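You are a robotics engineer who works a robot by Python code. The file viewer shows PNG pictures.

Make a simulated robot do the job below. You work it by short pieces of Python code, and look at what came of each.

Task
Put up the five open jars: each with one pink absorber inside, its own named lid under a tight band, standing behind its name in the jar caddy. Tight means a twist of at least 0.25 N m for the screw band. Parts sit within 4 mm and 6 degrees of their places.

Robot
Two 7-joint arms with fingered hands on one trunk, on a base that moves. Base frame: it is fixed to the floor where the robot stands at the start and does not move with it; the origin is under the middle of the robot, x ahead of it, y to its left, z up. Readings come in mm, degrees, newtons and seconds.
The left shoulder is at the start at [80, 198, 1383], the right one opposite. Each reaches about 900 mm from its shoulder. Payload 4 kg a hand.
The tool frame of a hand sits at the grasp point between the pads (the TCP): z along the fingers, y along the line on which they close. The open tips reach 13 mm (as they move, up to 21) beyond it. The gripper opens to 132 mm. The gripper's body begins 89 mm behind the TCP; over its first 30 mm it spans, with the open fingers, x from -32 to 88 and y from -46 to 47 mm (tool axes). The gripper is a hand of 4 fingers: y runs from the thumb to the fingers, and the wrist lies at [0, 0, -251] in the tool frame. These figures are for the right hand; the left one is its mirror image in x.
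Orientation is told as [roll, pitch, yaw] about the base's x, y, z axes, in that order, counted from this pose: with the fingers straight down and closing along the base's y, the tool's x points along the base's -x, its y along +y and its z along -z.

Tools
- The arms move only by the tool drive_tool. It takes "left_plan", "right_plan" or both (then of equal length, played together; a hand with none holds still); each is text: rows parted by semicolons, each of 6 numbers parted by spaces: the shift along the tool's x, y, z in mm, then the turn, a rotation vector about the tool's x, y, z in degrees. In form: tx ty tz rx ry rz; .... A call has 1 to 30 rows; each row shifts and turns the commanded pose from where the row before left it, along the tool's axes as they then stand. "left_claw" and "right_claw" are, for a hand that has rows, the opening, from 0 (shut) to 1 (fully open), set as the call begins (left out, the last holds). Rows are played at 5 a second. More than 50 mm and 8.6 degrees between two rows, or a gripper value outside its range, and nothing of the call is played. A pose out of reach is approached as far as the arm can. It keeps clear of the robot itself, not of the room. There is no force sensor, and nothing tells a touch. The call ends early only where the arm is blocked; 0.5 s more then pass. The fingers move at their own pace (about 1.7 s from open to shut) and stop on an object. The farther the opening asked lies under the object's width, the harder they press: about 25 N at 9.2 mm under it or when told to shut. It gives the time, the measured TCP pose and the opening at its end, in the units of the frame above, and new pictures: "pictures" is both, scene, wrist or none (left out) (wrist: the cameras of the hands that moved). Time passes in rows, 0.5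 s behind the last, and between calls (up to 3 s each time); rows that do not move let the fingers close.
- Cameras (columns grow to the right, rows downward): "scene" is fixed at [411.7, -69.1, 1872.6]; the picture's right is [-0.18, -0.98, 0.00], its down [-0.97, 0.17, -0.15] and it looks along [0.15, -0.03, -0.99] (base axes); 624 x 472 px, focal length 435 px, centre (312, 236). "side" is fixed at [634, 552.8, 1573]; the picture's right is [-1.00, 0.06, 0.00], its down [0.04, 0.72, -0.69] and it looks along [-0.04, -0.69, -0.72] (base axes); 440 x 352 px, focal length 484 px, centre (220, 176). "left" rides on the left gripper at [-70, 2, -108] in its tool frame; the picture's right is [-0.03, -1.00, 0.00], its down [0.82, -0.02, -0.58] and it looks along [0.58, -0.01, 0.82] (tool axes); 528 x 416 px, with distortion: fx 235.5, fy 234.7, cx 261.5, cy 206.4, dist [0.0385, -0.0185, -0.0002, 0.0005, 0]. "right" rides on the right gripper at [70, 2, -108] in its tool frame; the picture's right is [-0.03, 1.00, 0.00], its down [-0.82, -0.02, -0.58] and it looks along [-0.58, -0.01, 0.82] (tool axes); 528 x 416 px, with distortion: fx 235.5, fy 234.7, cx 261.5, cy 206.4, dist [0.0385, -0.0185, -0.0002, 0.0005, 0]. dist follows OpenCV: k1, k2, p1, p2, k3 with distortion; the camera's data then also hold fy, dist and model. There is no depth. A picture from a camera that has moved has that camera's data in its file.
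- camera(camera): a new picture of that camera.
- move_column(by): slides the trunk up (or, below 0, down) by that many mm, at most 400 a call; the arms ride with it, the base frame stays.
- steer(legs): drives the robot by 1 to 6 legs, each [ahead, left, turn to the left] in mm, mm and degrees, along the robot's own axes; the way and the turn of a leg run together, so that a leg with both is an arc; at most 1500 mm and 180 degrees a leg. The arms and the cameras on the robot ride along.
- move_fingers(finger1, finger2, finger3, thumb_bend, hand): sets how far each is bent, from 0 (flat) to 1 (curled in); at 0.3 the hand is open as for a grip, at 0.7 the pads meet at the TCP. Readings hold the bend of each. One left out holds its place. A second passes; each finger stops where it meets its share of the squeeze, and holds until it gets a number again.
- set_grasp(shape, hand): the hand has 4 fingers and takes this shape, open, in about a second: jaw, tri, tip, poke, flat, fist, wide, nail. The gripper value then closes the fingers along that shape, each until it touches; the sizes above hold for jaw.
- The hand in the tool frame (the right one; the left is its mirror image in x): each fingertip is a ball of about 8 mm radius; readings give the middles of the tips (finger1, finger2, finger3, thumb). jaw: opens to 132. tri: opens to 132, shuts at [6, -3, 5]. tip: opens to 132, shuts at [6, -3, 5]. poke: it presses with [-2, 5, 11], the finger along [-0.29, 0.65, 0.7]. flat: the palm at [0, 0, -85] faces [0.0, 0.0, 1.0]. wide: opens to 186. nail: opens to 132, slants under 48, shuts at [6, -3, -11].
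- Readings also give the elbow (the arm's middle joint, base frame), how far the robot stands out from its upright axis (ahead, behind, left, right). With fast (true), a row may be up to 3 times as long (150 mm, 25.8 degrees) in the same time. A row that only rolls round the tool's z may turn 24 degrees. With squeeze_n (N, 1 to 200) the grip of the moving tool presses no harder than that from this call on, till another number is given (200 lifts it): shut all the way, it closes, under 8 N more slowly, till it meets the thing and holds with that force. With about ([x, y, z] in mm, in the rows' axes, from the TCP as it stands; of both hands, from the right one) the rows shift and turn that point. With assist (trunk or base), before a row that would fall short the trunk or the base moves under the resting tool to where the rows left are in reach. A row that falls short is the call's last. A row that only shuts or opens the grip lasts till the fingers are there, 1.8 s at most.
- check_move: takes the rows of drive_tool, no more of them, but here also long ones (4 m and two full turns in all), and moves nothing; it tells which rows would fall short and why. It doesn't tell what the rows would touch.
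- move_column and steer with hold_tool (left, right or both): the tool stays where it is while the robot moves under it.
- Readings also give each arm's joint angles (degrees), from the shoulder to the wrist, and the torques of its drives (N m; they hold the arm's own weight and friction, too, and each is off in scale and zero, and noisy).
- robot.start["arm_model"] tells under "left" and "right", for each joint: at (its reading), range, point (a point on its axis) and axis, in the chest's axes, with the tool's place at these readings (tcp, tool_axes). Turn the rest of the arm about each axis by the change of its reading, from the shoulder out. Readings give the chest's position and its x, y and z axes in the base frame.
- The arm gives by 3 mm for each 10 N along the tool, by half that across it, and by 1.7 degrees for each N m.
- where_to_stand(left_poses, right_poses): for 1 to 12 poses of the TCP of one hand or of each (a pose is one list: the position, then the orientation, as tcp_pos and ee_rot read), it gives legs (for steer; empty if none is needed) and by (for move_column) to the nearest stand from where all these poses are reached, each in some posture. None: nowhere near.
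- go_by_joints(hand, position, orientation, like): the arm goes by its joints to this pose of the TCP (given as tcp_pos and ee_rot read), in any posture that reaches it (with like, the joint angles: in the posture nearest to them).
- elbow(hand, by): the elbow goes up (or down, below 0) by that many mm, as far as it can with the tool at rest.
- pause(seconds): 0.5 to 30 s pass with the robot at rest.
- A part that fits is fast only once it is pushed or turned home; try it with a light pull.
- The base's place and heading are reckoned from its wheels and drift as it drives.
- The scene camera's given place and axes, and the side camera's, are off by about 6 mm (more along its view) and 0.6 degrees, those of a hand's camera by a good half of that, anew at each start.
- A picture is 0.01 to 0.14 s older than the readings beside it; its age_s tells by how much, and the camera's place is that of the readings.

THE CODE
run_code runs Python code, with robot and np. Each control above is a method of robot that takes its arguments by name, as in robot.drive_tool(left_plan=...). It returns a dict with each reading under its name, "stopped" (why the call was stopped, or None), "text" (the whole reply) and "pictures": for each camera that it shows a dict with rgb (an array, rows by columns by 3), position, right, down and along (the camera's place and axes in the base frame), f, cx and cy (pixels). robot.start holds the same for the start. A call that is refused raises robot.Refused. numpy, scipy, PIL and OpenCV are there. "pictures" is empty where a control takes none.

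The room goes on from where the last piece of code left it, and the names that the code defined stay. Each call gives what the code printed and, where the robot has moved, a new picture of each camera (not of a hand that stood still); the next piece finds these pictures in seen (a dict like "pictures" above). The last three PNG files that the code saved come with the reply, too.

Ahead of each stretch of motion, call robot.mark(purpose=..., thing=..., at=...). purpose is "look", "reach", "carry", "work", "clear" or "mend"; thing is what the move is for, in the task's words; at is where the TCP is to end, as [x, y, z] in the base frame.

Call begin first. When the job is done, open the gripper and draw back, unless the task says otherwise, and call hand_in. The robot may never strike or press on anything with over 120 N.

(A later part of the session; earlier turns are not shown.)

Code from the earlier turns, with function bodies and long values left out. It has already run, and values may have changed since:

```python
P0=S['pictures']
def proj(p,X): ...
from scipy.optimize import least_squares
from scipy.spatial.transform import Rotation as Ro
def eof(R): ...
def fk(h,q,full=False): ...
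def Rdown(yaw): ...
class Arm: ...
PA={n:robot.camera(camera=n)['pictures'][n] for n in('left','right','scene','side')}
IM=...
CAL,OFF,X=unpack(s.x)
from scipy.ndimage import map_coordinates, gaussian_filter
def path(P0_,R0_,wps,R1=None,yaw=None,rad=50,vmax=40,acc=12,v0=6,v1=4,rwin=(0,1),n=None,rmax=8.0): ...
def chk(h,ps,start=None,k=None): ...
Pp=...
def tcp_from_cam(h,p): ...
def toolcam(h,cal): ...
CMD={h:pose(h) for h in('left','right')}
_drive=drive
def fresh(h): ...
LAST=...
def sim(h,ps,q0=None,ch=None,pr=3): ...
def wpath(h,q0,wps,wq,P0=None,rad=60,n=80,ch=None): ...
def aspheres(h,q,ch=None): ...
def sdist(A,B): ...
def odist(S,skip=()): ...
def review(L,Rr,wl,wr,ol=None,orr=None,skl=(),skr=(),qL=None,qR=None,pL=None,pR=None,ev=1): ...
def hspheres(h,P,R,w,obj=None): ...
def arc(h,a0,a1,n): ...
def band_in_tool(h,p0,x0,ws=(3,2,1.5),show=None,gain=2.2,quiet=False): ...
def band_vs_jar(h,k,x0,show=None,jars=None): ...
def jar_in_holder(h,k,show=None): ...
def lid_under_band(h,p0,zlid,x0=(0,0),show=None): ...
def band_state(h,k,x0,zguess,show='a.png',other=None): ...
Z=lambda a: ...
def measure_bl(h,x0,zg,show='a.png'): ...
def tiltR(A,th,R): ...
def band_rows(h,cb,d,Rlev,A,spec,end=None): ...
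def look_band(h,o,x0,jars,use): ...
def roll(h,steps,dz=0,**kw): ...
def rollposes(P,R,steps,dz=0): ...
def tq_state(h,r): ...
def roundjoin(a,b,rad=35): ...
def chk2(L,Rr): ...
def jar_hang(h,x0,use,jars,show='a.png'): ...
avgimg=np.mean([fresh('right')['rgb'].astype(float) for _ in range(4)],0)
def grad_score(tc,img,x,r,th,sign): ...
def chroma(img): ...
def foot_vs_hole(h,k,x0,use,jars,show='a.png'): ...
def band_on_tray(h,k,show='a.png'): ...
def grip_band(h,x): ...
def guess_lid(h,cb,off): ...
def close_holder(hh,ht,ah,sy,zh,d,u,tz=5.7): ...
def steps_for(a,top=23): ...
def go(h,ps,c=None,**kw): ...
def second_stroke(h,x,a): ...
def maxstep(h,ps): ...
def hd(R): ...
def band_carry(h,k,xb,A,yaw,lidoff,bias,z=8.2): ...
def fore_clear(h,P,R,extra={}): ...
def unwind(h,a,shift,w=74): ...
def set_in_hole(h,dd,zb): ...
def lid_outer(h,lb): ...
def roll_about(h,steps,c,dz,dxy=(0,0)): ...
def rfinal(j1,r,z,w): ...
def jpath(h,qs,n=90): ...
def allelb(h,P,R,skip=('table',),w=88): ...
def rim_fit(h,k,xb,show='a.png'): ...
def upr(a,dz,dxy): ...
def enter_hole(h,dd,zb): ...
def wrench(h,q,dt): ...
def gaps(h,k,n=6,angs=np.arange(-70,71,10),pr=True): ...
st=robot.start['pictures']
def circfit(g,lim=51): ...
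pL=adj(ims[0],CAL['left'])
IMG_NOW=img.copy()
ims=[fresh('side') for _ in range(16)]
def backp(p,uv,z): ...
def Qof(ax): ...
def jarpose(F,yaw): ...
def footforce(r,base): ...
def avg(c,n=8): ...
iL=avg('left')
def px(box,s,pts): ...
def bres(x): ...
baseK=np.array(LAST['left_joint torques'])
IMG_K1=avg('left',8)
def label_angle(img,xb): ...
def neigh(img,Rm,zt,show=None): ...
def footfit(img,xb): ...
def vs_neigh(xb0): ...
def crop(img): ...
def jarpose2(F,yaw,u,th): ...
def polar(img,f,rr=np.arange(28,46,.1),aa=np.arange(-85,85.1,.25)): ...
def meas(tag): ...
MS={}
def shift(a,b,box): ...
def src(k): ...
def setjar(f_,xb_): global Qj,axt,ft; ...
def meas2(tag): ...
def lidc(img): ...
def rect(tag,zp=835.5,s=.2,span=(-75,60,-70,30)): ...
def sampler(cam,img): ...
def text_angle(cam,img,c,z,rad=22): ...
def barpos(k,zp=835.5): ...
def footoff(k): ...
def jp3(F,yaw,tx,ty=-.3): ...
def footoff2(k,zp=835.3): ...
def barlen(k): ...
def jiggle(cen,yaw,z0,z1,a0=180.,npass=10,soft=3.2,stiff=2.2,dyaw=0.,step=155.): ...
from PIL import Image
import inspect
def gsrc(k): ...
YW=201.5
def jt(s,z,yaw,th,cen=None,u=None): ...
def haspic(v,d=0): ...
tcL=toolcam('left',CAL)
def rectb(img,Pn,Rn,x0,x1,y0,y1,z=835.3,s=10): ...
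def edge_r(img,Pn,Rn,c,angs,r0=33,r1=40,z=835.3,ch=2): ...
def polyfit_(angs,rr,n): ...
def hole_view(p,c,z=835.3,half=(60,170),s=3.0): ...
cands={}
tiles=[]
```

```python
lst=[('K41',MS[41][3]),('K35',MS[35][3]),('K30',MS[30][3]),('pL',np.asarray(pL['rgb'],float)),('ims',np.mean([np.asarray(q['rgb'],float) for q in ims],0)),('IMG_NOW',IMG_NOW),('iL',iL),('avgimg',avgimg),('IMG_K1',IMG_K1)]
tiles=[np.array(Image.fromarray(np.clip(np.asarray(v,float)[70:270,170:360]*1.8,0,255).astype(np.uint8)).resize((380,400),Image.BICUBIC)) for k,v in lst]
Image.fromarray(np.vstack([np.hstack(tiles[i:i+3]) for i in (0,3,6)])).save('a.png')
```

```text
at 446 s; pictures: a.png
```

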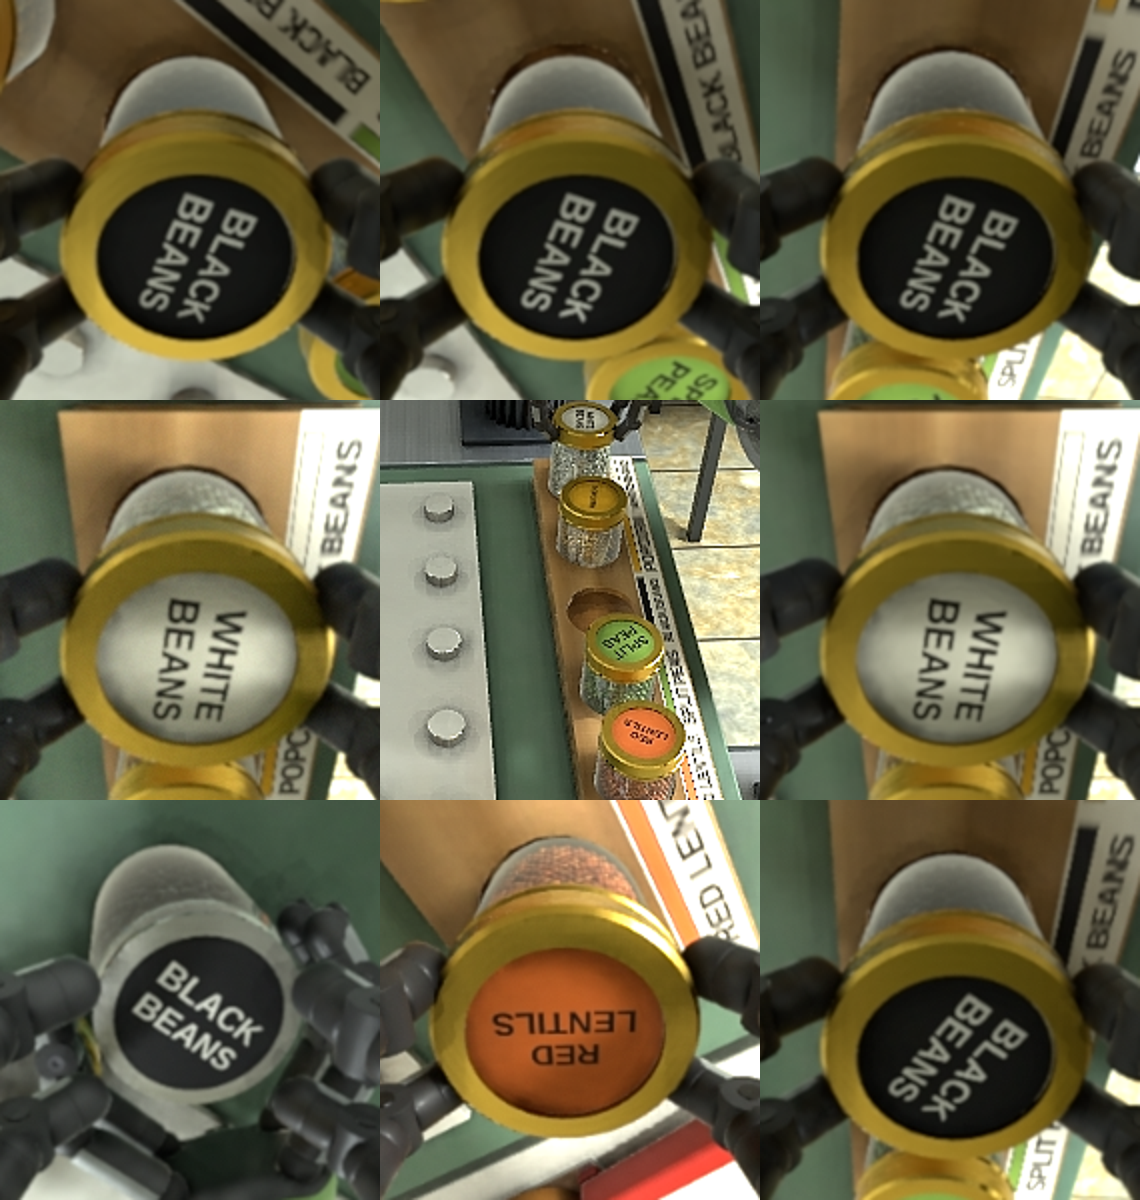

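```python
from scipy.spatial import ConvexHull
def outline(tcx,xb,f,Rj,zf):
    top=xb[:3]; foot=np.array([f[0],f[1],xb[2]+zf]); ax=(foot-top)/np.linalg.norm(foot-top)
    e1=np.cross([0,1.,0],ax); e1/=np.linalg.norm(e1); e2=np.cross(ax,e1); th=np.linspace(0,2*np.pi,360,endpoint=False)
    ring=np.outer(np.cos(th),e1)+np.outer(np.sin(th),e2)
    uv=np.vstack([proj(tcx,top+(foot-top)*t+Rj*ring) for t in (1,.8,.6,.4)]); h=ConvexHull(uv); return uv[h.vertices],h.equations
def fit_outline(h,img,xb,f0,zf=97,vmax=None):
    tcx=toolcam(h,CAL); img=np.asarray(img,float); x=np.array([f0[0],f0[1],35.2])
    lin=(img/255.)**2.2; ch=lin[...,2]
    for it in range(3):
        V,eq=outline(tcx,xb,x[:2],x[2],zf); Vc=np.vstack([V,V[:1]]); s=np.r_[0,np.cumsum(np.linalg.norm(np.diff(Vc,axis=0),axis=1))]; ss=np.arange(0,s[-1],1.)
        Pp_=np.c_[np.interp(ss,s,Vc[:,0]),np.interp(ss,s,Vc[:,1])]; T=np.gradient(Pp_,axis=0); T/=np.linalg.norm(T,axis=1)[:,None]; Nn=np.c_[T[:,1],-T[:,0]]
        th=np.linspace(0,2*np.pi,200); bandpts=np.vstack([proj(tcx,xb[:3]+np.c_[38.5*np.cos(th),38.5*np.sin(th),0*th+dz]) for dz in(0,15)]); hb=ConvexHull(bandpts).equations
        ok=((Pp_@hb[:,:2].T+hb[:,2]).max(1)>2)&(Pp_[:,1]<170)
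        E=[]
        for p,n in zip(Pp_[ok],Nn[ok]):
            t=np.arange(-2.5,2.51,.1); v=map_coordinates(ch,(p+np.outer(t,n))[:,::-1].T,order=3); g=-np.gradient(v); w=np.clip(g-.3*g.max(),0,None)
            if w.sum()>0: E.append(p+n*(w@t/w.sum()))
        E=np.array(E)
        def res(y):
            _,eq=outline(tcx,xb,y[:2],y[2],zf); return (E@eq[:,:2].T+eq[:,2]).max(1)
        so=least_squares(res,x,loss='soft_l1',f_scale=.15,diff_step=None,x_scale=1,jac='3-point'); x=so.x
    return x,np.abs(so.fun).mean(),len(E)
for k in (41,35,30,36,42,44): print('K',k,fit_outline('left',MS[k][3],MS[k][0],MS[k][1]))
q=dict(pL); q['rgb']=IMG_NOW; xw=band_in_tool('left',q,[.85,-.93,-4,0,0]); print('W',fit_outline('left',IMG_NOW,xw,[5.6,-.2]))
q=dict(pL); q['rgb']=avgimg; xr_=band_in_tool('right',q,[1,0,-4.4,0,0]); print('R',fit_outline('right',avgimg,xr_,[1.5,.5]))
```

```text
K 41 (array([ 2.07768726, -0.50281388, 34.89301778]), np.float64(0.06265114678717253), 114)
K 35 (array([ 2.0706685 ,  0.05473434, 35.07674087]), np.float64(0.09083937563383962), 117)
K 30 (array([ 0.64825965, -0.18447496, 35.16609786]), np.float64(0.08341133119108272), 126)
K 36 (array([ 2.05423253,  0.07331852, 35.08159955]), np.float64(0.09511846921359589), 117)
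K 42 (array([ 2.02822102, -0.43991679, 34.85775168]), np.float64(0.06372570407858445), 114)
K 44 (array([ 2.48503392, -0.94128059, 34.78519164]), np.float64(0.06606281519396527), 111)
left band [ 0.74 -0.88 -4.06 -1.44  3.26] res 0.14 [30, 22, 15]
W (array([ 7.37145895,  0.62554629, 34.84109863]), np.float64(0.049928435090908), 93)
right band [ 1.34  0.17 -3.94  0.05  0.61] res 0.063 [30, 24, 15]
R (array([ 0.42543601,  0.06494286, 35.1399029 ]), np.float64(0.18001924624121704), 106)
at 446 s; pictures: none, as the robot has not moved
```

```python
FO={}
for k in sorted(MS):
    x,e,n=fit_outline('left',MS[k][3],MS[k][0],MS[k][1]); FO[k]=x
def yaw_of(Rn): return np.degrees(np.arctan2(-Rn[1,0],-Rn[0,0]))%360
def hole_edge(k,show=False,z=835.3):
    xb_,f_,_,img,Pn,Rn=MS[k]; lin=(img/255.)**2.2; c=(Pn+Rn@f_)[:2]; yw=yaw_of(Rn)
    an=yw+np.arange(-75,76,2.); rr=np.arange(32,42,.05); out=[]; prof=[]
    for a in an:
        Pw=np.c_[c[0]+rr*np.cos(np.radians(a)),c[1]+rr*np.sin(np.radians(a)),z+0*rr]; uv=proj(tcL,(Pw-Pn)@Rn)[:,::-1].T
        prof.append(np.stack([map_coordinates(img[...,j],uv,order=3) for j in range(3)],1))
    return an,rr,np.array(prof)
tiles=[]
for k in (41,35,30,31,42,44,45,46,47):
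    an,rr,pf=hole_edge(k); t=np.clip(pf.transpose(1,0,2)[::-1]*2.6,0,255).astype(np.uint8)
    t=np.array(Image.fromarray(t).resize((456,260),Image.BICUBIC)); t[:,-3:]=255; t[-2:]=255; tiles.append(t)
Image.fromarray(np.vstack([np.hstack(tiles[i:i+3]) for i in (0,3,6)])).save('a.png')
for k in sorted(MS): print(k,FO[k].round(2),MS[k][1][:2].round(1))
```

```text
19 [ 3.84 -0.5  35.11] [ 3.4 -0.5]
20 [ 4.06 -0.59 35.01] [ 3.7 -0.6]
21 [ 3.85 -0.58 35.02] [ 3.5 -0.6]
22 [ 3.31 -0.34 35.21] [ 2.8 -0.4]
23 [ 0.5  -0.19 35.14] [ 0.3 -0.2]
24 [ 1.    0.11 35.22] [0.7 0.1]
25 [ 1.64  0.27 35.31] [1.2 0.2]
26 [ 1.94 -0.11 35.27] [ 1.5 -0.1]
27 [ 2.63 -0.41 35.2 ] [ 2.2 -0.4]
28 [ 1.34 -0.05 35.27] [ 0.8 -0. ]
30 [ 0.65 -0.18 35.17] [ 0.3 -0.1]
31 [ 1.35 -0.46 35.13] [ 1.  -0.5]
32 [ 1.29 -0.08 35.01] [ 1.1 -0.2]
33 [ 1.4   0.84 35.21] [1.  0.7]
34 [ 1.48  1.38 35.09] [1.3 1.3]
35 [ 2.07  0.05 35.08] [1.7 0.1]
36 [ 2.05  0.07 35.08] [1.7 0.1]
37 [ 2.85 -0.36 35.13] [ 2.5 -0.4]
38 [ 2.39 -0.33 35.02] [ 2.1 -0.4]
39 [ 2.13 -0.12 35.02] [ 1.9 -0.1]
40 [ 2.78 -2.1  34.99] [ 2.5 -2.1]
41 [ 2.08 -0.5  34.89] [ 2.  -0.5]
42 [ 2.03 -0.44 34.86] [ 2.  -0.4]
43 [ 2.19 -1.04 34.74] [ 2.3 -1. ]
44 [ 2.49 -0.94 34.79] [ 2.5 -1. ]
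45 [ 1.74 -0.64 34.89] [ 1.7 -0.7]
46 [ 1.67 -2.1  34.89] [ 1.6 -2.1]
47 [-0.54 -4.75 34.92] [-0.6 -4.7]
at 446 s; pictures: a.png
```

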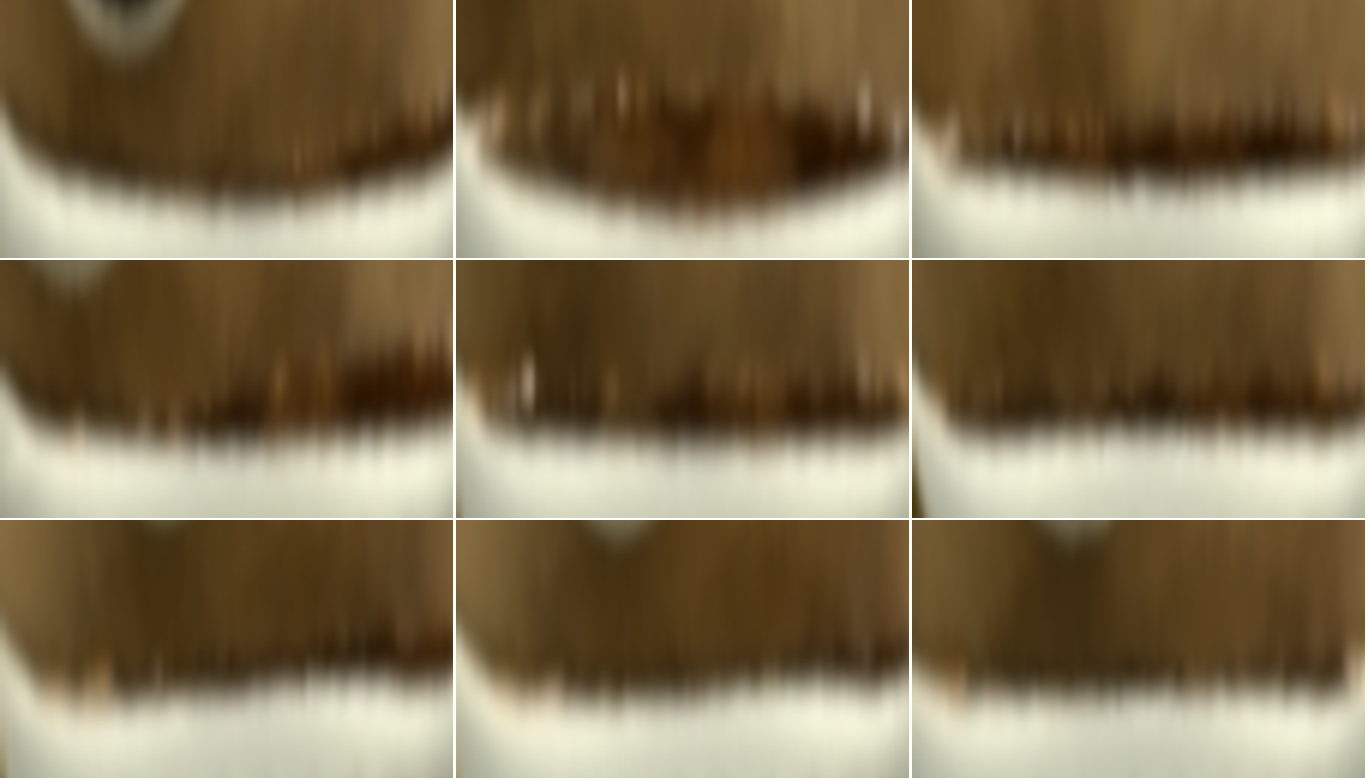

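```python
import warnings; warnings.simplefilter('ignore')
def gapprof(k,z=835.3,step=3.):
    xb_,f_,_,img,Pn,Rn=MS[k]; lin=(img/255.)**2.2; c=(Pn+Rn@f_)[:2]; yw=yaw_of(Rn); out=[]
    for a in yw+np.arange(-66,67,step):
        rr=np.arange(30,43,.1); pf=[]
        for da in(-1.5,0,1.5):
            Pw=np.c_[c[0]+rr*np.cos(np.radians(a+da)),c[1]+rr*np.sin(np.radians(a+da)),z+0*rr]; uv=proj(tcL,(Pw-Pn)@Rn)[:,::-1].T
            pf.append(np.stack([map_coordinates(lin[...,j],uv,order=3) for j in range(3)],1))
        pf=np.mean(pf,0); b=pf[:,2]; i0=int(np.argmin(np.gradient(b))); 
        # green minus blue share: wood only
        jar=pf[i0-14:i0-8].mean(0); hi=min(i0+42,len(rr)-8); wood=pf[hi:hi+8].mean(0); lo=i0-11
        dark=wood*np.array([.28,.14,.05])
        A=np.c_[jar-dark,wood-dark]; f=np.linalg.lstsq(A,(pf[lo:hi]-dark).T,rcond=None)[0]
        out.append((a,rr[lo]-.05+f[0].sum()*.1,rr[hi]-.05-f[1].sum()*.1))
    return np.array(out)
def barO(k):
    v,_=barpos(k,835.3); return np.array([-v[0]-48.4,-(v[2]+v[3])/2-52.5])
for k in (30,31,32,33,34,35,36,37,38,39,40,41,42,43,44,45,46,47):
    g=gapprof(k); a=np.radians(g[:,0]); w=g[:,2]-g[:,1]
    A=np.c_[np.cos(a),np.sin(a)]; so=least_squares(lambda d:g[:,2]-36.5-A@d,[0,0],loss='soft_l1',f_scale=.2)
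    print(k,'yaw',round(yaw_of(MS[k][5])),'bar',barO(k).round(2),'rim-based',(-so.x).round(2),'gap',np.array([w[i:i+5].mean() for i in range(0,45,5)]).round(1))
```

```text
30 yaw 278 bar [0.35 0.37] rim-based [-1.07 -0.16] gap [-0.7  1.3  0.1 -0.1  3.1  2.6  2.3  3.   1.7]
31 yaw 232 bar [-1.68  1.27] rim-based [-2.69  0.61] gap [-0.6 -1.3 -0.8 -0.5  2.3 -0.1 -0.3  3.2  3.4]
32 yaw 230 bar [-0.03  0.41] rim-based [-1.78  0.46] gap [-2.4  0.1  0.2  0.6  2.2  0.1 -0.2  2.2  2.1]
33 yaw 225 bar [-0.93 -0.83] rim-based [-2.04 -0.1 ] gap [-1.  -1.3 -0.5 -0.3  1.2  0.3 -0.1  1.3  1.4]
34 yaw 226 bar [-0.68 -0.66] rim-based [-2.2 -0.2] gap [-1.4 -0.7 -0.6 -0.3  1.4  0.2 -0.2  1.4  1.2]
35 yaw 243 bar [1.01 1.3 ] rim-based [-3.36 -1.49] gap [-4.8  0.   0.4  0.3 -1.9 -1.6  0.8  3.7  2.9]
36 yaw 243 bar [0.3  0.83] rim-based [-2.05  0.37] gap [-3.2  0.3  0.2  0.9  2.4  0.   1.6  3.6  2.6]
37 yaw 243 bar [-0.46 -0.9 ] rim-based [-1.68 -0.15] gap [-1.5 -0.1  0.1  0.4  1.6 -0.   0.2  2.   2. ]
38 yaw 243 bar [-0.64 -1.09] rim-based [-1.67 -0.39] gap [-1.   0.2  0.   0.3  1.5  0.   0.3  1.9  1.7]
39 yaw 244 bar [-1.   -0.17] rim-based [-2.18  0.24] gap [-0.9 -0.7  0.1  0.8  1.7  0.7  0.7  2.5  2.6]
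40 yaw 243 bar [-0.95 -0.65] rim-based [-2.12 -0.39] gap [-1.3 -0.1 -0.3  0.4  1.5  0.3  0.3  2.4  2.2]
41 yaw 214 bar [-2.86  0.65] rim-based [-2.55 -0.85] gap [ 0.6 -0.1 -1.1 -0.8  0.9  0.4 -0.7  1.   2.1]
42 yaw 214 bar [0.45 0.57] rim-based [-2.42  0.32] gap [-1.8 -1.1 -1.  -0.3  2.4  0.8 -0.5  1.7  2.2]
43 yaw 210 bar [0.62 0.88] rim-based [-1.38  0.28] gap [-1.2  0.3 -0.1 -0.5  2.2  1.3 -0.1  1.6  1.6]
44 yaw 210 bar [0.23 0.91] rim-based [-1.36  0.12] gap [-0.3  0.3 -0.2 -0.3  1.9  1.3  0.4  1.7  1.5]
45 yaw 202 bar [-0.66  1.14] rim-based [-2.49  1.62] gap [-0.4 -3.3 -1.4 -0.9  1.   0.4  0.6  1.8  1. ]
46 yaw 202 bar [-1.24  0.48] rim-based [-2.44  1.09] gap [-0.4 -1.6 -1.3 -0.6  0.7  0.2  0.   1.4  1.3]
47 yaw 202 bar [-1.45 -0.33] rim-based [-1.91  0.05] gap [-0.6  0.5 -1.5 -0.7  1.3  0.1 -0.   0.9  1.2]
at 446 s; pictures: none, as the robot has not moved
```

```python
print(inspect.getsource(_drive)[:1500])
P_,R_=CMD['left']; print(P_,eof(R_))
Rn0=Rdown(YW)
ps=[(P_+np.array([.5,-.1,0])*f+[0,0,z],Ro.from_rotvec(Ro.from_matrix(Rn0@R_.T).as_rotvec()*f).as_matrix()@R_) for f,z in((.3,3),(.7,6.5),(1,8.6))]
print(ps[-1][0],maxstep('left',ps))
```

```text
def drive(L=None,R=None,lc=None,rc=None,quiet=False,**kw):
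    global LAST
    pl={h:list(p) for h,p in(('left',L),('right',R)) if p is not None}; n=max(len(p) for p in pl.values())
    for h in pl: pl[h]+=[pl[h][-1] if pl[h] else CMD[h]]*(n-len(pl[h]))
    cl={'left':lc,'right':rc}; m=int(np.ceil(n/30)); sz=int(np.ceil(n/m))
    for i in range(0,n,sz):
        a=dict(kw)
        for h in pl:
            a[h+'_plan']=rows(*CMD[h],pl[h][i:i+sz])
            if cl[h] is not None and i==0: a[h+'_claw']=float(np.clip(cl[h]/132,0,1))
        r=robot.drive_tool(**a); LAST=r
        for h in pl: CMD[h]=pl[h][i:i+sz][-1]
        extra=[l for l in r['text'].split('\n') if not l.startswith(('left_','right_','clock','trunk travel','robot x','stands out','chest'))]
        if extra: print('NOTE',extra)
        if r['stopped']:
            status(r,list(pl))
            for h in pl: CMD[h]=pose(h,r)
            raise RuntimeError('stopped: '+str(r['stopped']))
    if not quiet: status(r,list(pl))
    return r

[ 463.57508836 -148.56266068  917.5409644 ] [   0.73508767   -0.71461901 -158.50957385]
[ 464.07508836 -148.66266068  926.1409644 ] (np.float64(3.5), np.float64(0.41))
at 446 s; pictures: none, as the robot has not moved
```

```python
robot.mark(purpose="mend",thing="black beans jar, left to settle in its hole inside the loosened fingers",at=ps[-1][0].round().tolist())
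r=go('left',ps); F=footforce(r,baseK)
r=go('left',[CMD['left']]*2,68); F=footforce(r,baseK)
```

```text
t 447.6 stopped None chest [194.4, -159.4, 1319.0]
  left [464.0, -150.2, 930.1] [0.1, 0.0, -158.3] err [-0.1, -1.5, 4.0] [-0.09, -0.04, 0.2] w 57.4 
    q [-44.6, -52.9, 79.9, 88.1, 65.1, -153.8, 41.4] tq [-0.47, 2.49, 6.48, 5.64, 0.2, -0.19, -0.23] 
    tips [[-17.8, 37.0, 5.1], [17.5, 36.9, 5.5], [18.4, -36.9, 4.8], [-20.1, -35.8, 4.2]]
force on foot [ 1.  -0.5  7.2] res [-1.3  1.3 -0.1 -0.7  0.2 -0.4  0.4]
t 448.9 stopped None chest [194.3, -159.2, 1319.1]
  left [463.1, -149.8, 927.1] [0.4, -0.1, -158.3] err [-1.0, -1.1, 1.0] [-0.41, -0.05, 0.2] w 66.9 
    q [-44.4, -52.6, 78.7, 88.9, 64.6, -153.1, 40.7] tq [-0.1, 3.75, 8.33, 6.76, 0.09, -0.13, -0.29] 
    tips [[-18.0, 42.8, 5.3], [17.3, 42.1, 4.2], [18.3, -41.6, 5.3], [-20.3, -40.8, 3.7]]
force on foot [-0.2  0.1  4.3] res [-0.7  1.   0.3 -0.9  0.3 -0.4 -1. ]
at 449 s; pictures: scene, left, side
```

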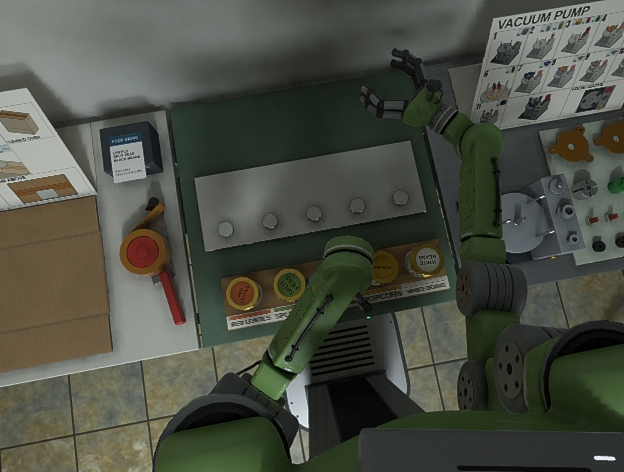

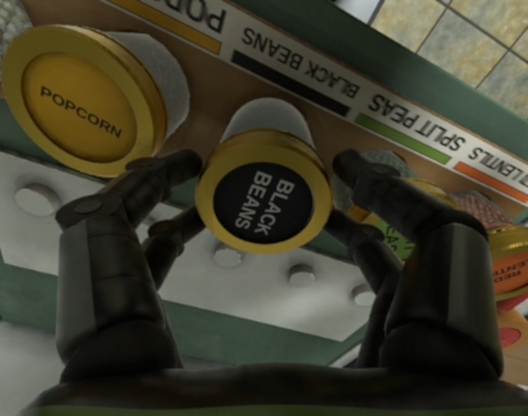

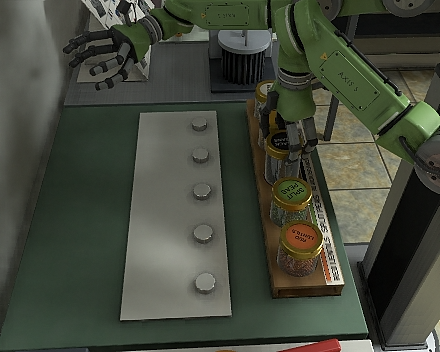

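```python
def meas3(tag,x0=None):
    img=avg('left',30); p0=fresh('left'); Pn,Rn=tcp_from_cam('left',p0); q=dict(p0); q['rgb']=img
    xb=band_in_tool('left',q,MS[max(MS)][0] if x0 is None else x0,ws=(6,4,3,2,1.5)); f=footfit(img,xb); x,e,n=fit_outline('left',img,xb,f); 
    x2,e,n=fit_outline('left',img,xb,x[:2]); f=np.array([x2[0]-(x2[2]-35.0),x2[1],xb[2]+97]); ax=f-xb[:3]; ax=Rn@ax/np.linalg.norm(ax)
    MS[tag]=(xb,f,None,img,Pn,Rn); lean=-np.degrees(ax[:2])
    print(tag,'label',label_angle(img,xb),'foot',f.round(2),'R',x2[2].round(2),'TCP',Pn.round(1),'cmd',CMD['left'][0].round(1),'yaw',round(yaw_of(Rn),1),'\n  top leans',lean.round(2),'=',np.linalg.norm(lean).round(1),'toward',round(np.degrees(np.arctan2(lean[1],lean[0]))),'bottom',(Pn+Rn@(f+[0,0,2]))[2].round(1),'foot base',(Pn+Rn@f)[:2].round(1),'bar offset',barO(tag).round(2))
    return img
im=meas3(48,[3,4,-3.5,4,-4]); barlen(48)
Image.fromarray(np.clip(im*1.9,0,255).astype(np.uint8)).resize((1320,1040),Image.LANCZOS).save('b.png')
im16=avg('side',24); Image.fromarray(np.clip(im16[120:230,240:330]*2,0,255).astype(np.uint8)).resize((810,990),Image.LANCZOS).save('c.png')
```

```text
left band [ 1.39  1.85 -6.81  2.65 -2.18] res 0.152 [27, 26, 11]
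48 label 109.0 foot [ 0.71 -2.38 90.19] R 34.97 TCP [ 463.1 -148.1  927.1] cmd [ 464.1 -148.7  926.1] yaw 201.6 
  top leans [ 1.34 -1.82] = 2.3 toward -54 bottom 834.9 foot base [ 462.8 -146.2] bar offset [-1.6  -0.09]
48 pitch 106.11 centre y -0.66 TCP z 925.0 bottom 832.8
at 449 s; pictures: b.png, c.png
```

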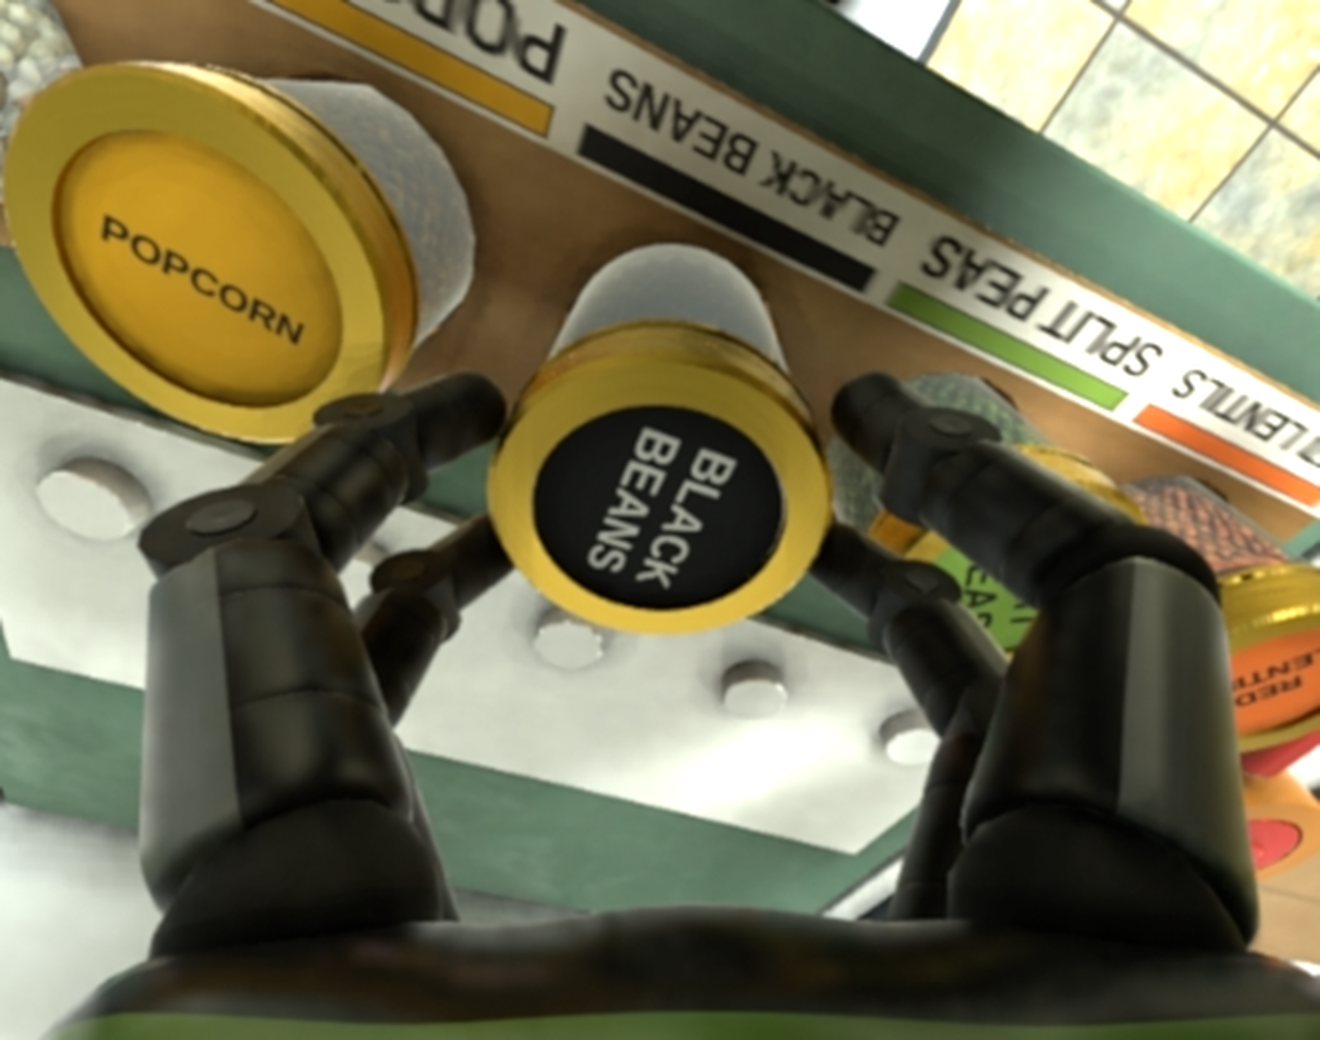

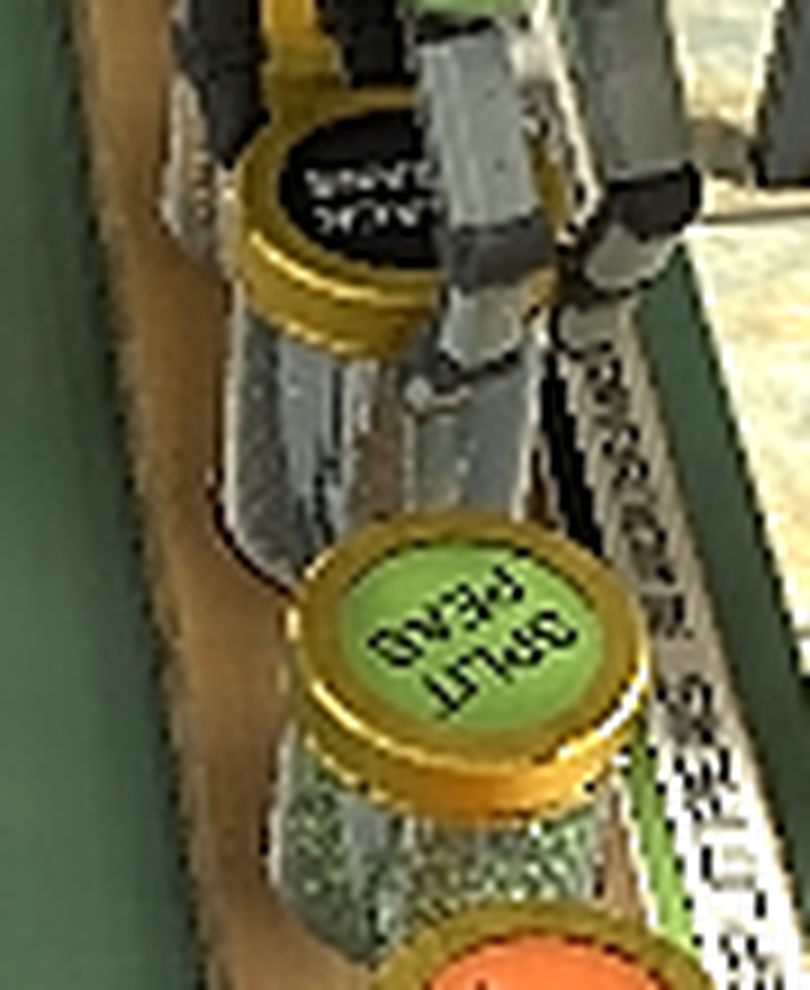

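```python
PR,RR=CMD['right']; print(PR,eof(RR),LAST['right_joint angles'],LAST.get('right_gripper_opening',None))
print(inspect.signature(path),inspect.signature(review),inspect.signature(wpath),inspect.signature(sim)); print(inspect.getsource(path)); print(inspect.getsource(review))
```

```text
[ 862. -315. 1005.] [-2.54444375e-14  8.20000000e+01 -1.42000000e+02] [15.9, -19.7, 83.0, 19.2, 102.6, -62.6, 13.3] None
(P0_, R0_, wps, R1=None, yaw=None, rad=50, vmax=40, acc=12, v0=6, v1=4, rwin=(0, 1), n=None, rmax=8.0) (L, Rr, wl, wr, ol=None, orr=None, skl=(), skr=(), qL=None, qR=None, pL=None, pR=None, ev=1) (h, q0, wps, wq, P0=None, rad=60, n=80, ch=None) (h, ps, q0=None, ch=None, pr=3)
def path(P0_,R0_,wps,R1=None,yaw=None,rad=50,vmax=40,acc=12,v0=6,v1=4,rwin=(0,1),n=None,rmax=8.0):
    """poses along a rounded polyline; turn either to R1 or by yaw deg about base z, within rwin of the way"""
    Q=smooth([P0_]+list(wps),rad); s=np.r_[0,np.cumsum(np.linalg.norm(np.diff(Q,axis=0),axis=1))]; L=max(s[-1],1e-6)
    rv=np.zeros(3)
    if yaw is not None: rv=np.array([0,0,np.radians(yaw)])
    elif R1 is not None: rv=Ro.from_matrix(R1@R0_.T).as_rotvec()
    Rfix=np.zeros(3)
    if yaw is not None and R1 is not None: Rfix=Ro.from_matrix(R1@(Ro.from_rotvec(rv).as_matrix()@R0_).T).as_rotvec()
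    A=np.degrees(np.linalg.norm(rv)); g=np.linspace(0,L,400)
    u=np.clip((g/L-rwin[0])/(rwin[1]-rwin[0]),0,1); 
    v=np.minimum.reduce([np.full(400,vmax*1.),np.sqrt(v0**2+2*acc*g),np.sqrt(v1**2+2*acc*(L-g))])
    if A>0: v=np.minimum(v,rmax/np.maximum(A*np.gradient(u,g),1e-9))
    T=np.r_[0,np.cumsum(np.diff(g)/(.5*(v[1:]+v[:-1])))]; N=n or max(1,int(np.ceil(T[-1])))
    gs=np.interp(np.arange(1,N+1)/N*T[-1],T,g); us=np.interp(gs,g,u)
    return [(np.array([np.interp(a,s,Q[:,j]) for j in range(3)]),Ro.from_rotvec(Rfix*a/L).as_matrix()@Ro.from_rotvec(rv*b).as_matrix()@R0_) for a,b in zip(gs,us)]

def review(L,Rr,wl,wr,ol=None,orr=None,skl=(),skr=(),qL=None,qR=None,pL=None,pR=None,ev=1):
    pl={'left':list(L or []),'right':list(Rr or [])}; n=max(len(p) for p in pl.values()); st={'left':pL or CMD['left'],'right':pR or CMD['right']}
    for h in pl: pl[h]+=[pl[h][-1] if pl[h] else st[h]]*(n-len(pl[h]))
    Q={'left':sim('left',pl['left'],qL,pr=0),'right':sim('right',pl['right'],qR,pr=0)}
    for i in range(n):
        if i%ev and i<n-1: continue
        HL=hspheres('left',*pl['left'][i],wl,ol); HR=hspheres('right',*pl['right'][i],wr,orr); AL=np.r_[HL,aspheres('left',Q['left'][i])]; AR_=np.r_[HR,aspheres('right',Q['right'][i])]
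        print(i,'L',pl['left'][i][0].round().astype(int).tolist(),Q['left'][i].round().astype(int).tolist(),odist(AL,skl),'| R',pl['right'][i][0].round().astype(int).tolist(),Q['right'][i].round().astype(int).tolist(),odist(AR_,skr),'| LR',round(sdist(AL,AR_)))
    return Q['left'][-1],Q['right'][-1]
at 449 s; pictures: none, as the robot has not moved
```

```python
def Rhand(az,pitch):
    z=np.array([np.sin(np.radians(pitch))*np.cos(np.radians(az)),np.sin(np.radians(pitch))*np.sin(np.radians(az)),-np.cos(np.radians(pitch))])
    x=np.array([np.cos(np.radians(pitch))*np.cos(np.radians(az)),np.cos(np.radians(pitch))*np.sin(np.radians(az)),np.sin(np.radians(pitch))]); return np.c_[x,np.cross(z,x),z]
print(np.abs(Rhand(38,82)-RR).max())
tcR=toolcam('right',CAL)
for Pt,az,pt in (([650,-185,885],100,62),([640,-170,880],112,66),([660,-160,890],90,70)):
    Rt=Rhand(az,pt); Pt=np.array(Pt,float); cam_=Pt+Rt@np.array([70,2,-108.])
    pr=path(PR,RR,[Pt],R1=Rt,vmax=36,acc=6,v0=3,v1=3,rmax=8)
    print(Pt,az,pt,'cam',cam_.round(),'foot px',proj(tcR,(np.array([[492,-168,835.],[463,-147,930]])-Pt)@Rt).round().tolist(),len(pr),maxstep('right',pr))
    review(None,pr,68,88,ol=None,skl=('table','cY','cG'),ev=4); print(chk('right',pr))
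```

```text
3.191891195797325e-16
[ 650. -185.  885.] 100 62 cam [ 663. -246.  998.] foot px [[75.0, 177.0], [-72.0, 40.0]] 13 (np.float64(33.6), np.float64(7.89))
0 L [464, -149, 926] [-44, -52, 79, 88, 65, -153, 41] ('caddy', 77) | R [857, -312, 1002] [16, -19, 83, 19, 103, -64, 13] ('pump', 72) | LR 127
4 L [464, -149, 926] [-44, -52, 79, 88, 65, -153, 41] ('caddy', 77) | R [795, -274, 967] [17, -19, 82, 16, 103, -86, 16] ('pump', 63) | LR 128
8 L [464, -149, 926] [-44, -52, 79, 88, 65, -153, 41] ('caddy', 77) | R [695, -213, 910] [12, -14, 80, 11, 101, -112, 19] ('pump', 72) | LR 109
12 L [464, -149, 926] [-44, -52, 79, 88, 65, -153, 41] ('caddy', 77) | R [650, -185, 885] [6, -12, 78, 9, 99, -119, 19] ('tray', 51) | LR 77
right 13 1 every row is in reach
every row is in reach
right fingertips at the last pose, as now bent (base frame): [[698.0, -163.0, 899.0], [702.0, -180.0, 867.0], [598.0, -197.0, 867.0], [595.0, -180.0, 899.0]]
[ 640. -170.  880.] 112 66 cam [ 668. -234.  988.] foot px [[98.0, 166.0], [-17.0, 15.0]] 14 (np.float64(30.3), np.float64(7.81))
0 L [464, -149, 926] [-44, -52, 79, 88, 65, -153, 41] ('caddy', 77) | R [858, -312, 1003] [16, -19, 82, 19, 103, -64, 13] ('pump', 72) | LR 127
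4 L [464, -149, 926] [-44, -52, 79, 88, 65, -153, 41] ('caddy', 77) | R [797, -272, 968] [18, -15, 79, 15, 106, -89, 16] ('pump', 60) | LR 129
8 L [464, -149, 926] [-44, -52, 79, 88, 65, -153, 41] ('caddy', 77) | R [705, -213, 917] [12, -4, 71, 7, 107, -117, 18] ('pump', 71) | LR 121
12 L [464, -149, 926] [-44, -52, 79, 88, 65, -153, 41] ('caddy', 77) | R [644, -173, 882] [4, 3, 64, 3, 105, -129, 18] ('tray', 48) | LR 81
13 L [464, -149, 926] [-44, -52, 79, 88, 65, -153, 41] ('caddy', 77) | R [640, -170, 880] [3, 3, 64, 3, 105, -130, 18] ('tray', 46) | LR 78
right 14 1 every row is in reach
every row is in reach
right fingertips at the last pose, as now bent (base frame): [[683.0, -140.0, 895.0], [689.0, -153.0, 862.0], [592.0, -191.0, 861.0], [586.0, -177.0, 895.0]]
[ 660. -160.  890.] 90 70 cam [ 662. -238.  993.] foot px [[28.0, 249.0], [-132.0, 127.0]] 13 (np.float64(35.5), np.float64(6.76))
0 L [464, -149, 926] [-44, -52, 79, 88, 65, -153, 41] ('caddy', 77) | R [858, -312, 1003] [16, -20, 83, 19, 103, -64, 13] ('pump', 72) | LR 127
4 L [464, -149, 926] [-44, -52, 79, 88, 65, -153, 41] ('caddy', 77) | R [799, -266, 969] [16, -21, 82, 18, 105, -81, 15] ('pump', 60) | LR 125
8 L [464, -149, 926] [-44, -52, 79, 88, 65, -153, 41] ('caddy', 77) | R [702, -192, 914] [10, -20, 80, 14, 105, -102, 16] ('pump', 61) | LR 109
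12 L [464, -149, 926] [-44, -52, 79, 88, 65, -153, 41] ('caddy', 77) | R [660, -160, 890] [6, -18, 78, 12, 104, -108, 16] ('tray', 55) | LR 78
right 13 1 every row is in reach
every row is in reach
right fingertips at the last pose, as now bent (base frame): [[711.0, -149.0, 906.0], [712.0, -162.0, 872.0], [607.0, -161.0, 871.0], [607.0, -148.0, 906.0]]
at 449 s; pictures: scene, side
```

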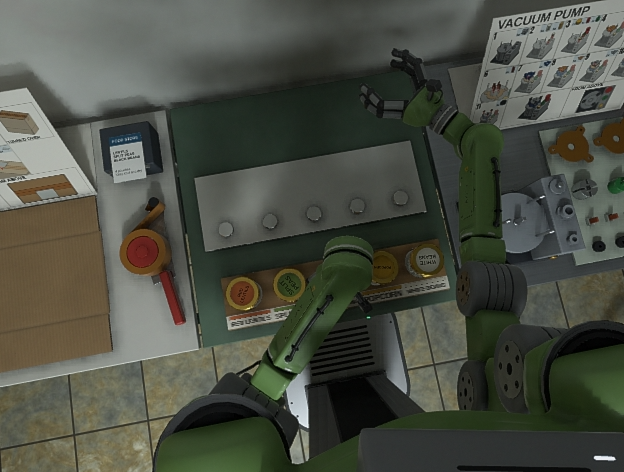

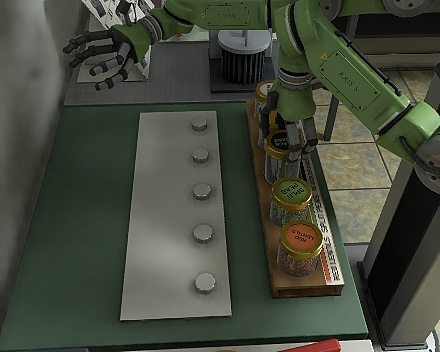

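```python
qR0=np.array(LAST['right_joint angles'],float); qL0=np.array(LAST['left_joint angles'],float)
AL=np.r_[hspheres('left',*CMD['left'],68,None),aspheres('left',qL0)]
res_=[]
for az in (105,115,125,135):
  for pt in (45,55,65):
    for cx,cy,cz in [(a,b,c) for a in(620,645,670) for b in(-200,-230,-260) for c in(975,995,1015)]:
        Rt=Rhand(az,pt); Pt=np.array([cx,cy,cz])-Rt@np.array([70,2,-108.])
        uv=proj(tcR,(np.array([[495,-163,835.]])-Pt)@Rt)[0]
        if not(110<uv[0]<400 and 45<uv[1]<135): continue
        HR=hspheres('right',Pt,Rt,88,None); od=odist(HR,())
        if od[1]<22: continue
        res_.append((np.linalg.norm(np.array([cx,cy,cz])-[495,-163,835]),az,pt,Pt,uv,od))
res_.sort(key=lambda t:t[0]); print(len(res_))
for d,az,pt,Pt,uv,od in res_[:14]:
    Rt=Rhand(az,pt); pr=path(PR,RR,[Pt],R1=Rt,vmax=36,acc=6,v0=3,v1=3,rmax=8); q=sim('right',pr,pr=0)[-1]
    AR_=np.r_[hspheres('right',Pt,Rt,88,None),aspheres('right',q)]; p_,_=fk('right',q)[:2]
    print(round(d),az,pt,Pt.round(),uv.round(),odist(AR_,()),q.round(),'LR',round(sdist(AL,AR_)),'err',np.linalg.norm(p_-Pt).round(1))
```

```text
116
191 125 55 [ 591. -162.  856.] [149. 133.] ('tray', 22) [  -3.   -5.   73.    6.   94. -132.   16.] LR 48 err 1342.8
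191 135 55 [ 584. -167.  856.] [178. 118.] ('tray', 22) [  -5.    3.   66.    3.   96. -140.   15.] LR 52 err 1342.8
199 115 55 [ 598. -187.  856.] [146. 120.] ('tray', 22) [   2.  -14.   79.    9.   93. -127.   16.] LR 55 err 1342.8
199 125 55 [ 591. -192.  856.] [177. 105.] ('tray', 22) [   0.   -5.   73.    5.   95. -136.   16.] LR 59 err 1342.8
199 135 55 [ 584. -197.  856.] [209.  95.] ('tray', 22) [  -2.    2.   67.    2.   97. -144.   15.] LR 64 err 1342.8
206 115 45 [ 607. -176.  869.] [130. 123.] ('tray', 37) [  -3.  -19.   88.   12.   83. -122.   19.] LR 48 err 1342.8
206 125 45 [ 603. -179.  869.] [154. 103.] ('tray', 37) [  -4.  -11.   82.    9.   86. -130.   18.] LR 54 err 1342.8
206 135 45 [ 600. -182.  869.] [180.  88.] ('tray', 37) [  -6.   -3.   77.    6.   88. -138.   16.] LR 59 err 1342.8
208 125 55 [ 616. -162.  856.] [123. 117.] ('tray', 22) [  -3.    4.   65.    4.   94. -131.   15.] LR 69 err 1342.8
208 135 55 [ 609. -167.  856.] [156.  99.] ('tray', 22) [  -5.   12.   57.    2.   95. -139.   14.] LR 70 err 1342.7
211 105 55 [ 606. -214.  856.] [134. 106.] ('tray', 22) [   8.  -21.   84.   12.   92. -123.   16.] LR 67 err 1342.8
211 115 55 [ 598. -217.  856.] [168.  90.] ('tray', 22) [   7.  -13.   79.    8.   94. -132.   16.] LR 69 err 1342.8
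211 125 55 [ 591. -222.  856.] [202.  79.] ('tray', 22) [   4.   -5.   73.    4.   96. -141.   16.] LR 74 err 1342.8
211 135 55 [ 584. -227.  856.] [237.  73.] ('tray', 22) [   2.    3.   67.    2.   99. -149.   16.] LR 83 err 1342.8
at 449 s; pictures: none, as the robot has not moved
```

```python
Rt=Rhand(125,57); Pt=np.array([615,-185,866.])
pr=path(PR,RR,[Pt],R1=Rt,vmax=36,acc=6,v0=3,v1=2,rmax=8)
print(len(pr),maxstep('right',pr),proj(tcR,(np.array([[495,-163,835.]])-Pt)@Rt).round())
review(None,pr,68,88,ol=None,skl=('table','cY','cG'),ev=2); ok=chk('right',pr)
if 'every row' in ok:
    robot.mark(purpose="look",thing="hidden side of the black beans jar's foot in the jar caddy",at=Pt.tolist())
    r=go('right',pr)
```

```text
16 (np.float64(26.1), np.float64(7.53)) [[154. 110.]]
0 L [464, -149, 926] [-44, -52, 79, 88, 65, -153, 41] ('caddy', 77) | R [858, -313, 1003] [16, -19, 82, 19, 103, -65, 13] ('pump', 72) | LR 127
2 L [464, -149, 926] [-44, -52, 79, 88, 65, -153, 41] ('caddy', 77) | R [836, -301, 991] [18, -17, 81, 17, 104, -74, 14] ('pump', 67) | LR 129
4 L [464, -149, 926] [-44, -52, 79, 88, 65, -153, 41] ('caddy', 77) | R [799, -282, 970] [19, -14, 79, 15, 105, -90, 16] ('pump', 63) | LR 131
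6 L [464, -149, 926] [-44, -52, 79, 88, 65, -153, 41] ('caddy', 77) | R [758, -260, 946] [18, -9, 76, 11, 105, -105, 17] ('pump', 65) | LR 132
8 L [464, -149, 926] [-44, -52, 79, 88, 65, -153, 41] ('caddy', 77) | R [716, -238, 923] [15, -4, 73, 8, 104, -118, 17] ('pump', 76) | LR 129
10 L [464, -149, 926] [-44, -52, 79, 88, 65, -153, 41] ('caddy', 77) | R [675, -216, 900] [10, 0, 70, 5, 103, -127, 17] ('tray', 62) | LR 108
12 L [464, -149, 926] [-44, -52, 79, 88, 65, -153, 41] ('caddy', 77) | R [638, -197, 879] [4, 3, 68, 3, 100, -134, 17] ('tray', 44) | LR 82
14 L [464, -149, 926] [-44, -52, 79, 88, 65, -153, 41] ('caddy', 77) | R [619, -187, 868] [1, 4, 66, 3, 98, -136, 17] ('tray', 34) | LR 69
15 L [464, -149, 926] [-44, -52, 79, 88, 65, -153, 41] ('caddy', 77) | R [615, -185, 866] [0, 4, 66, 2, 98, -137, 17] ('tray', 32) | LR 67
right 16 1 every row is in reach
t 452.7 stopped None chest [194.3, -158.5, 1313.3]
  right [611.1, -182.6, 866.4] [0.1, 57.2, -54.9] err [-3.9, 2.4, 0.4] [0.19, 0.07, 0.02] w 87.9 
    q [-0.1, 2.1, 67.9, 4.1, 99.6, -138.9, 19.2] tq [0.53, 8.5, 10.21, 6.89, 0.56, 0.34, 0.06] 
    tips [[17.6, 52.7, 5.2], [-17.8, 52.0, 4.7], [-17.6, -51.4, 5.4], [18.7, -51.9, 6.1]]
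at 453 s; pictures: scene, right, side
```

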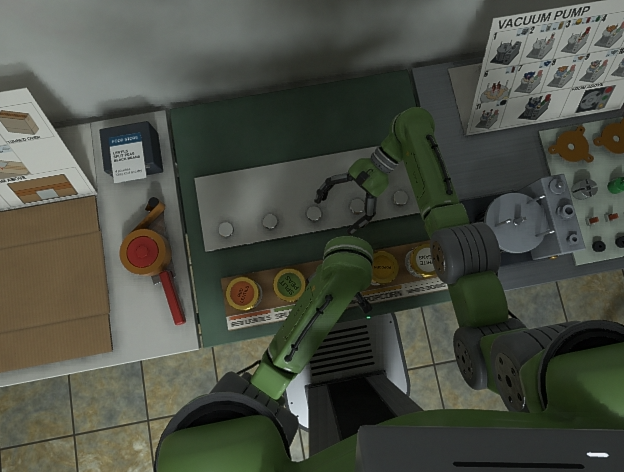

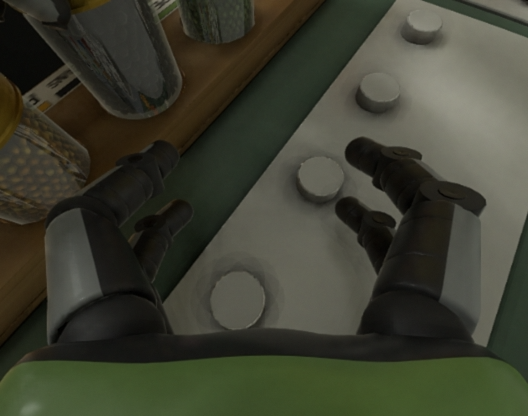

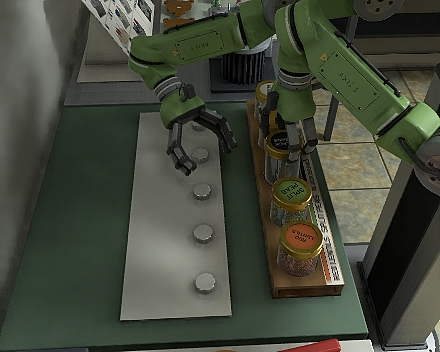

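```python
iR1=avg('right',60); pR1=fresh('right')
Image.fromarray(np.clip(iR1*1.6,0,255).astype(np.uint8)).resize((1320,1040),Image.LANCZOS).save('a.png')
u,v=proj(pR1,np.array([[475,-150,845.]]))[0].astype(int); print(u,v)
Image.fromarray(np.clip(iR1*1.9,0,255).astype(np.uint8)).crop((u-70,v-55,u+70,v+55)).resize((1400,1100),Image.BICUBIC).save('b.png')
```

```text
142 89
at 453 s; pictures: a.png, b.png
```

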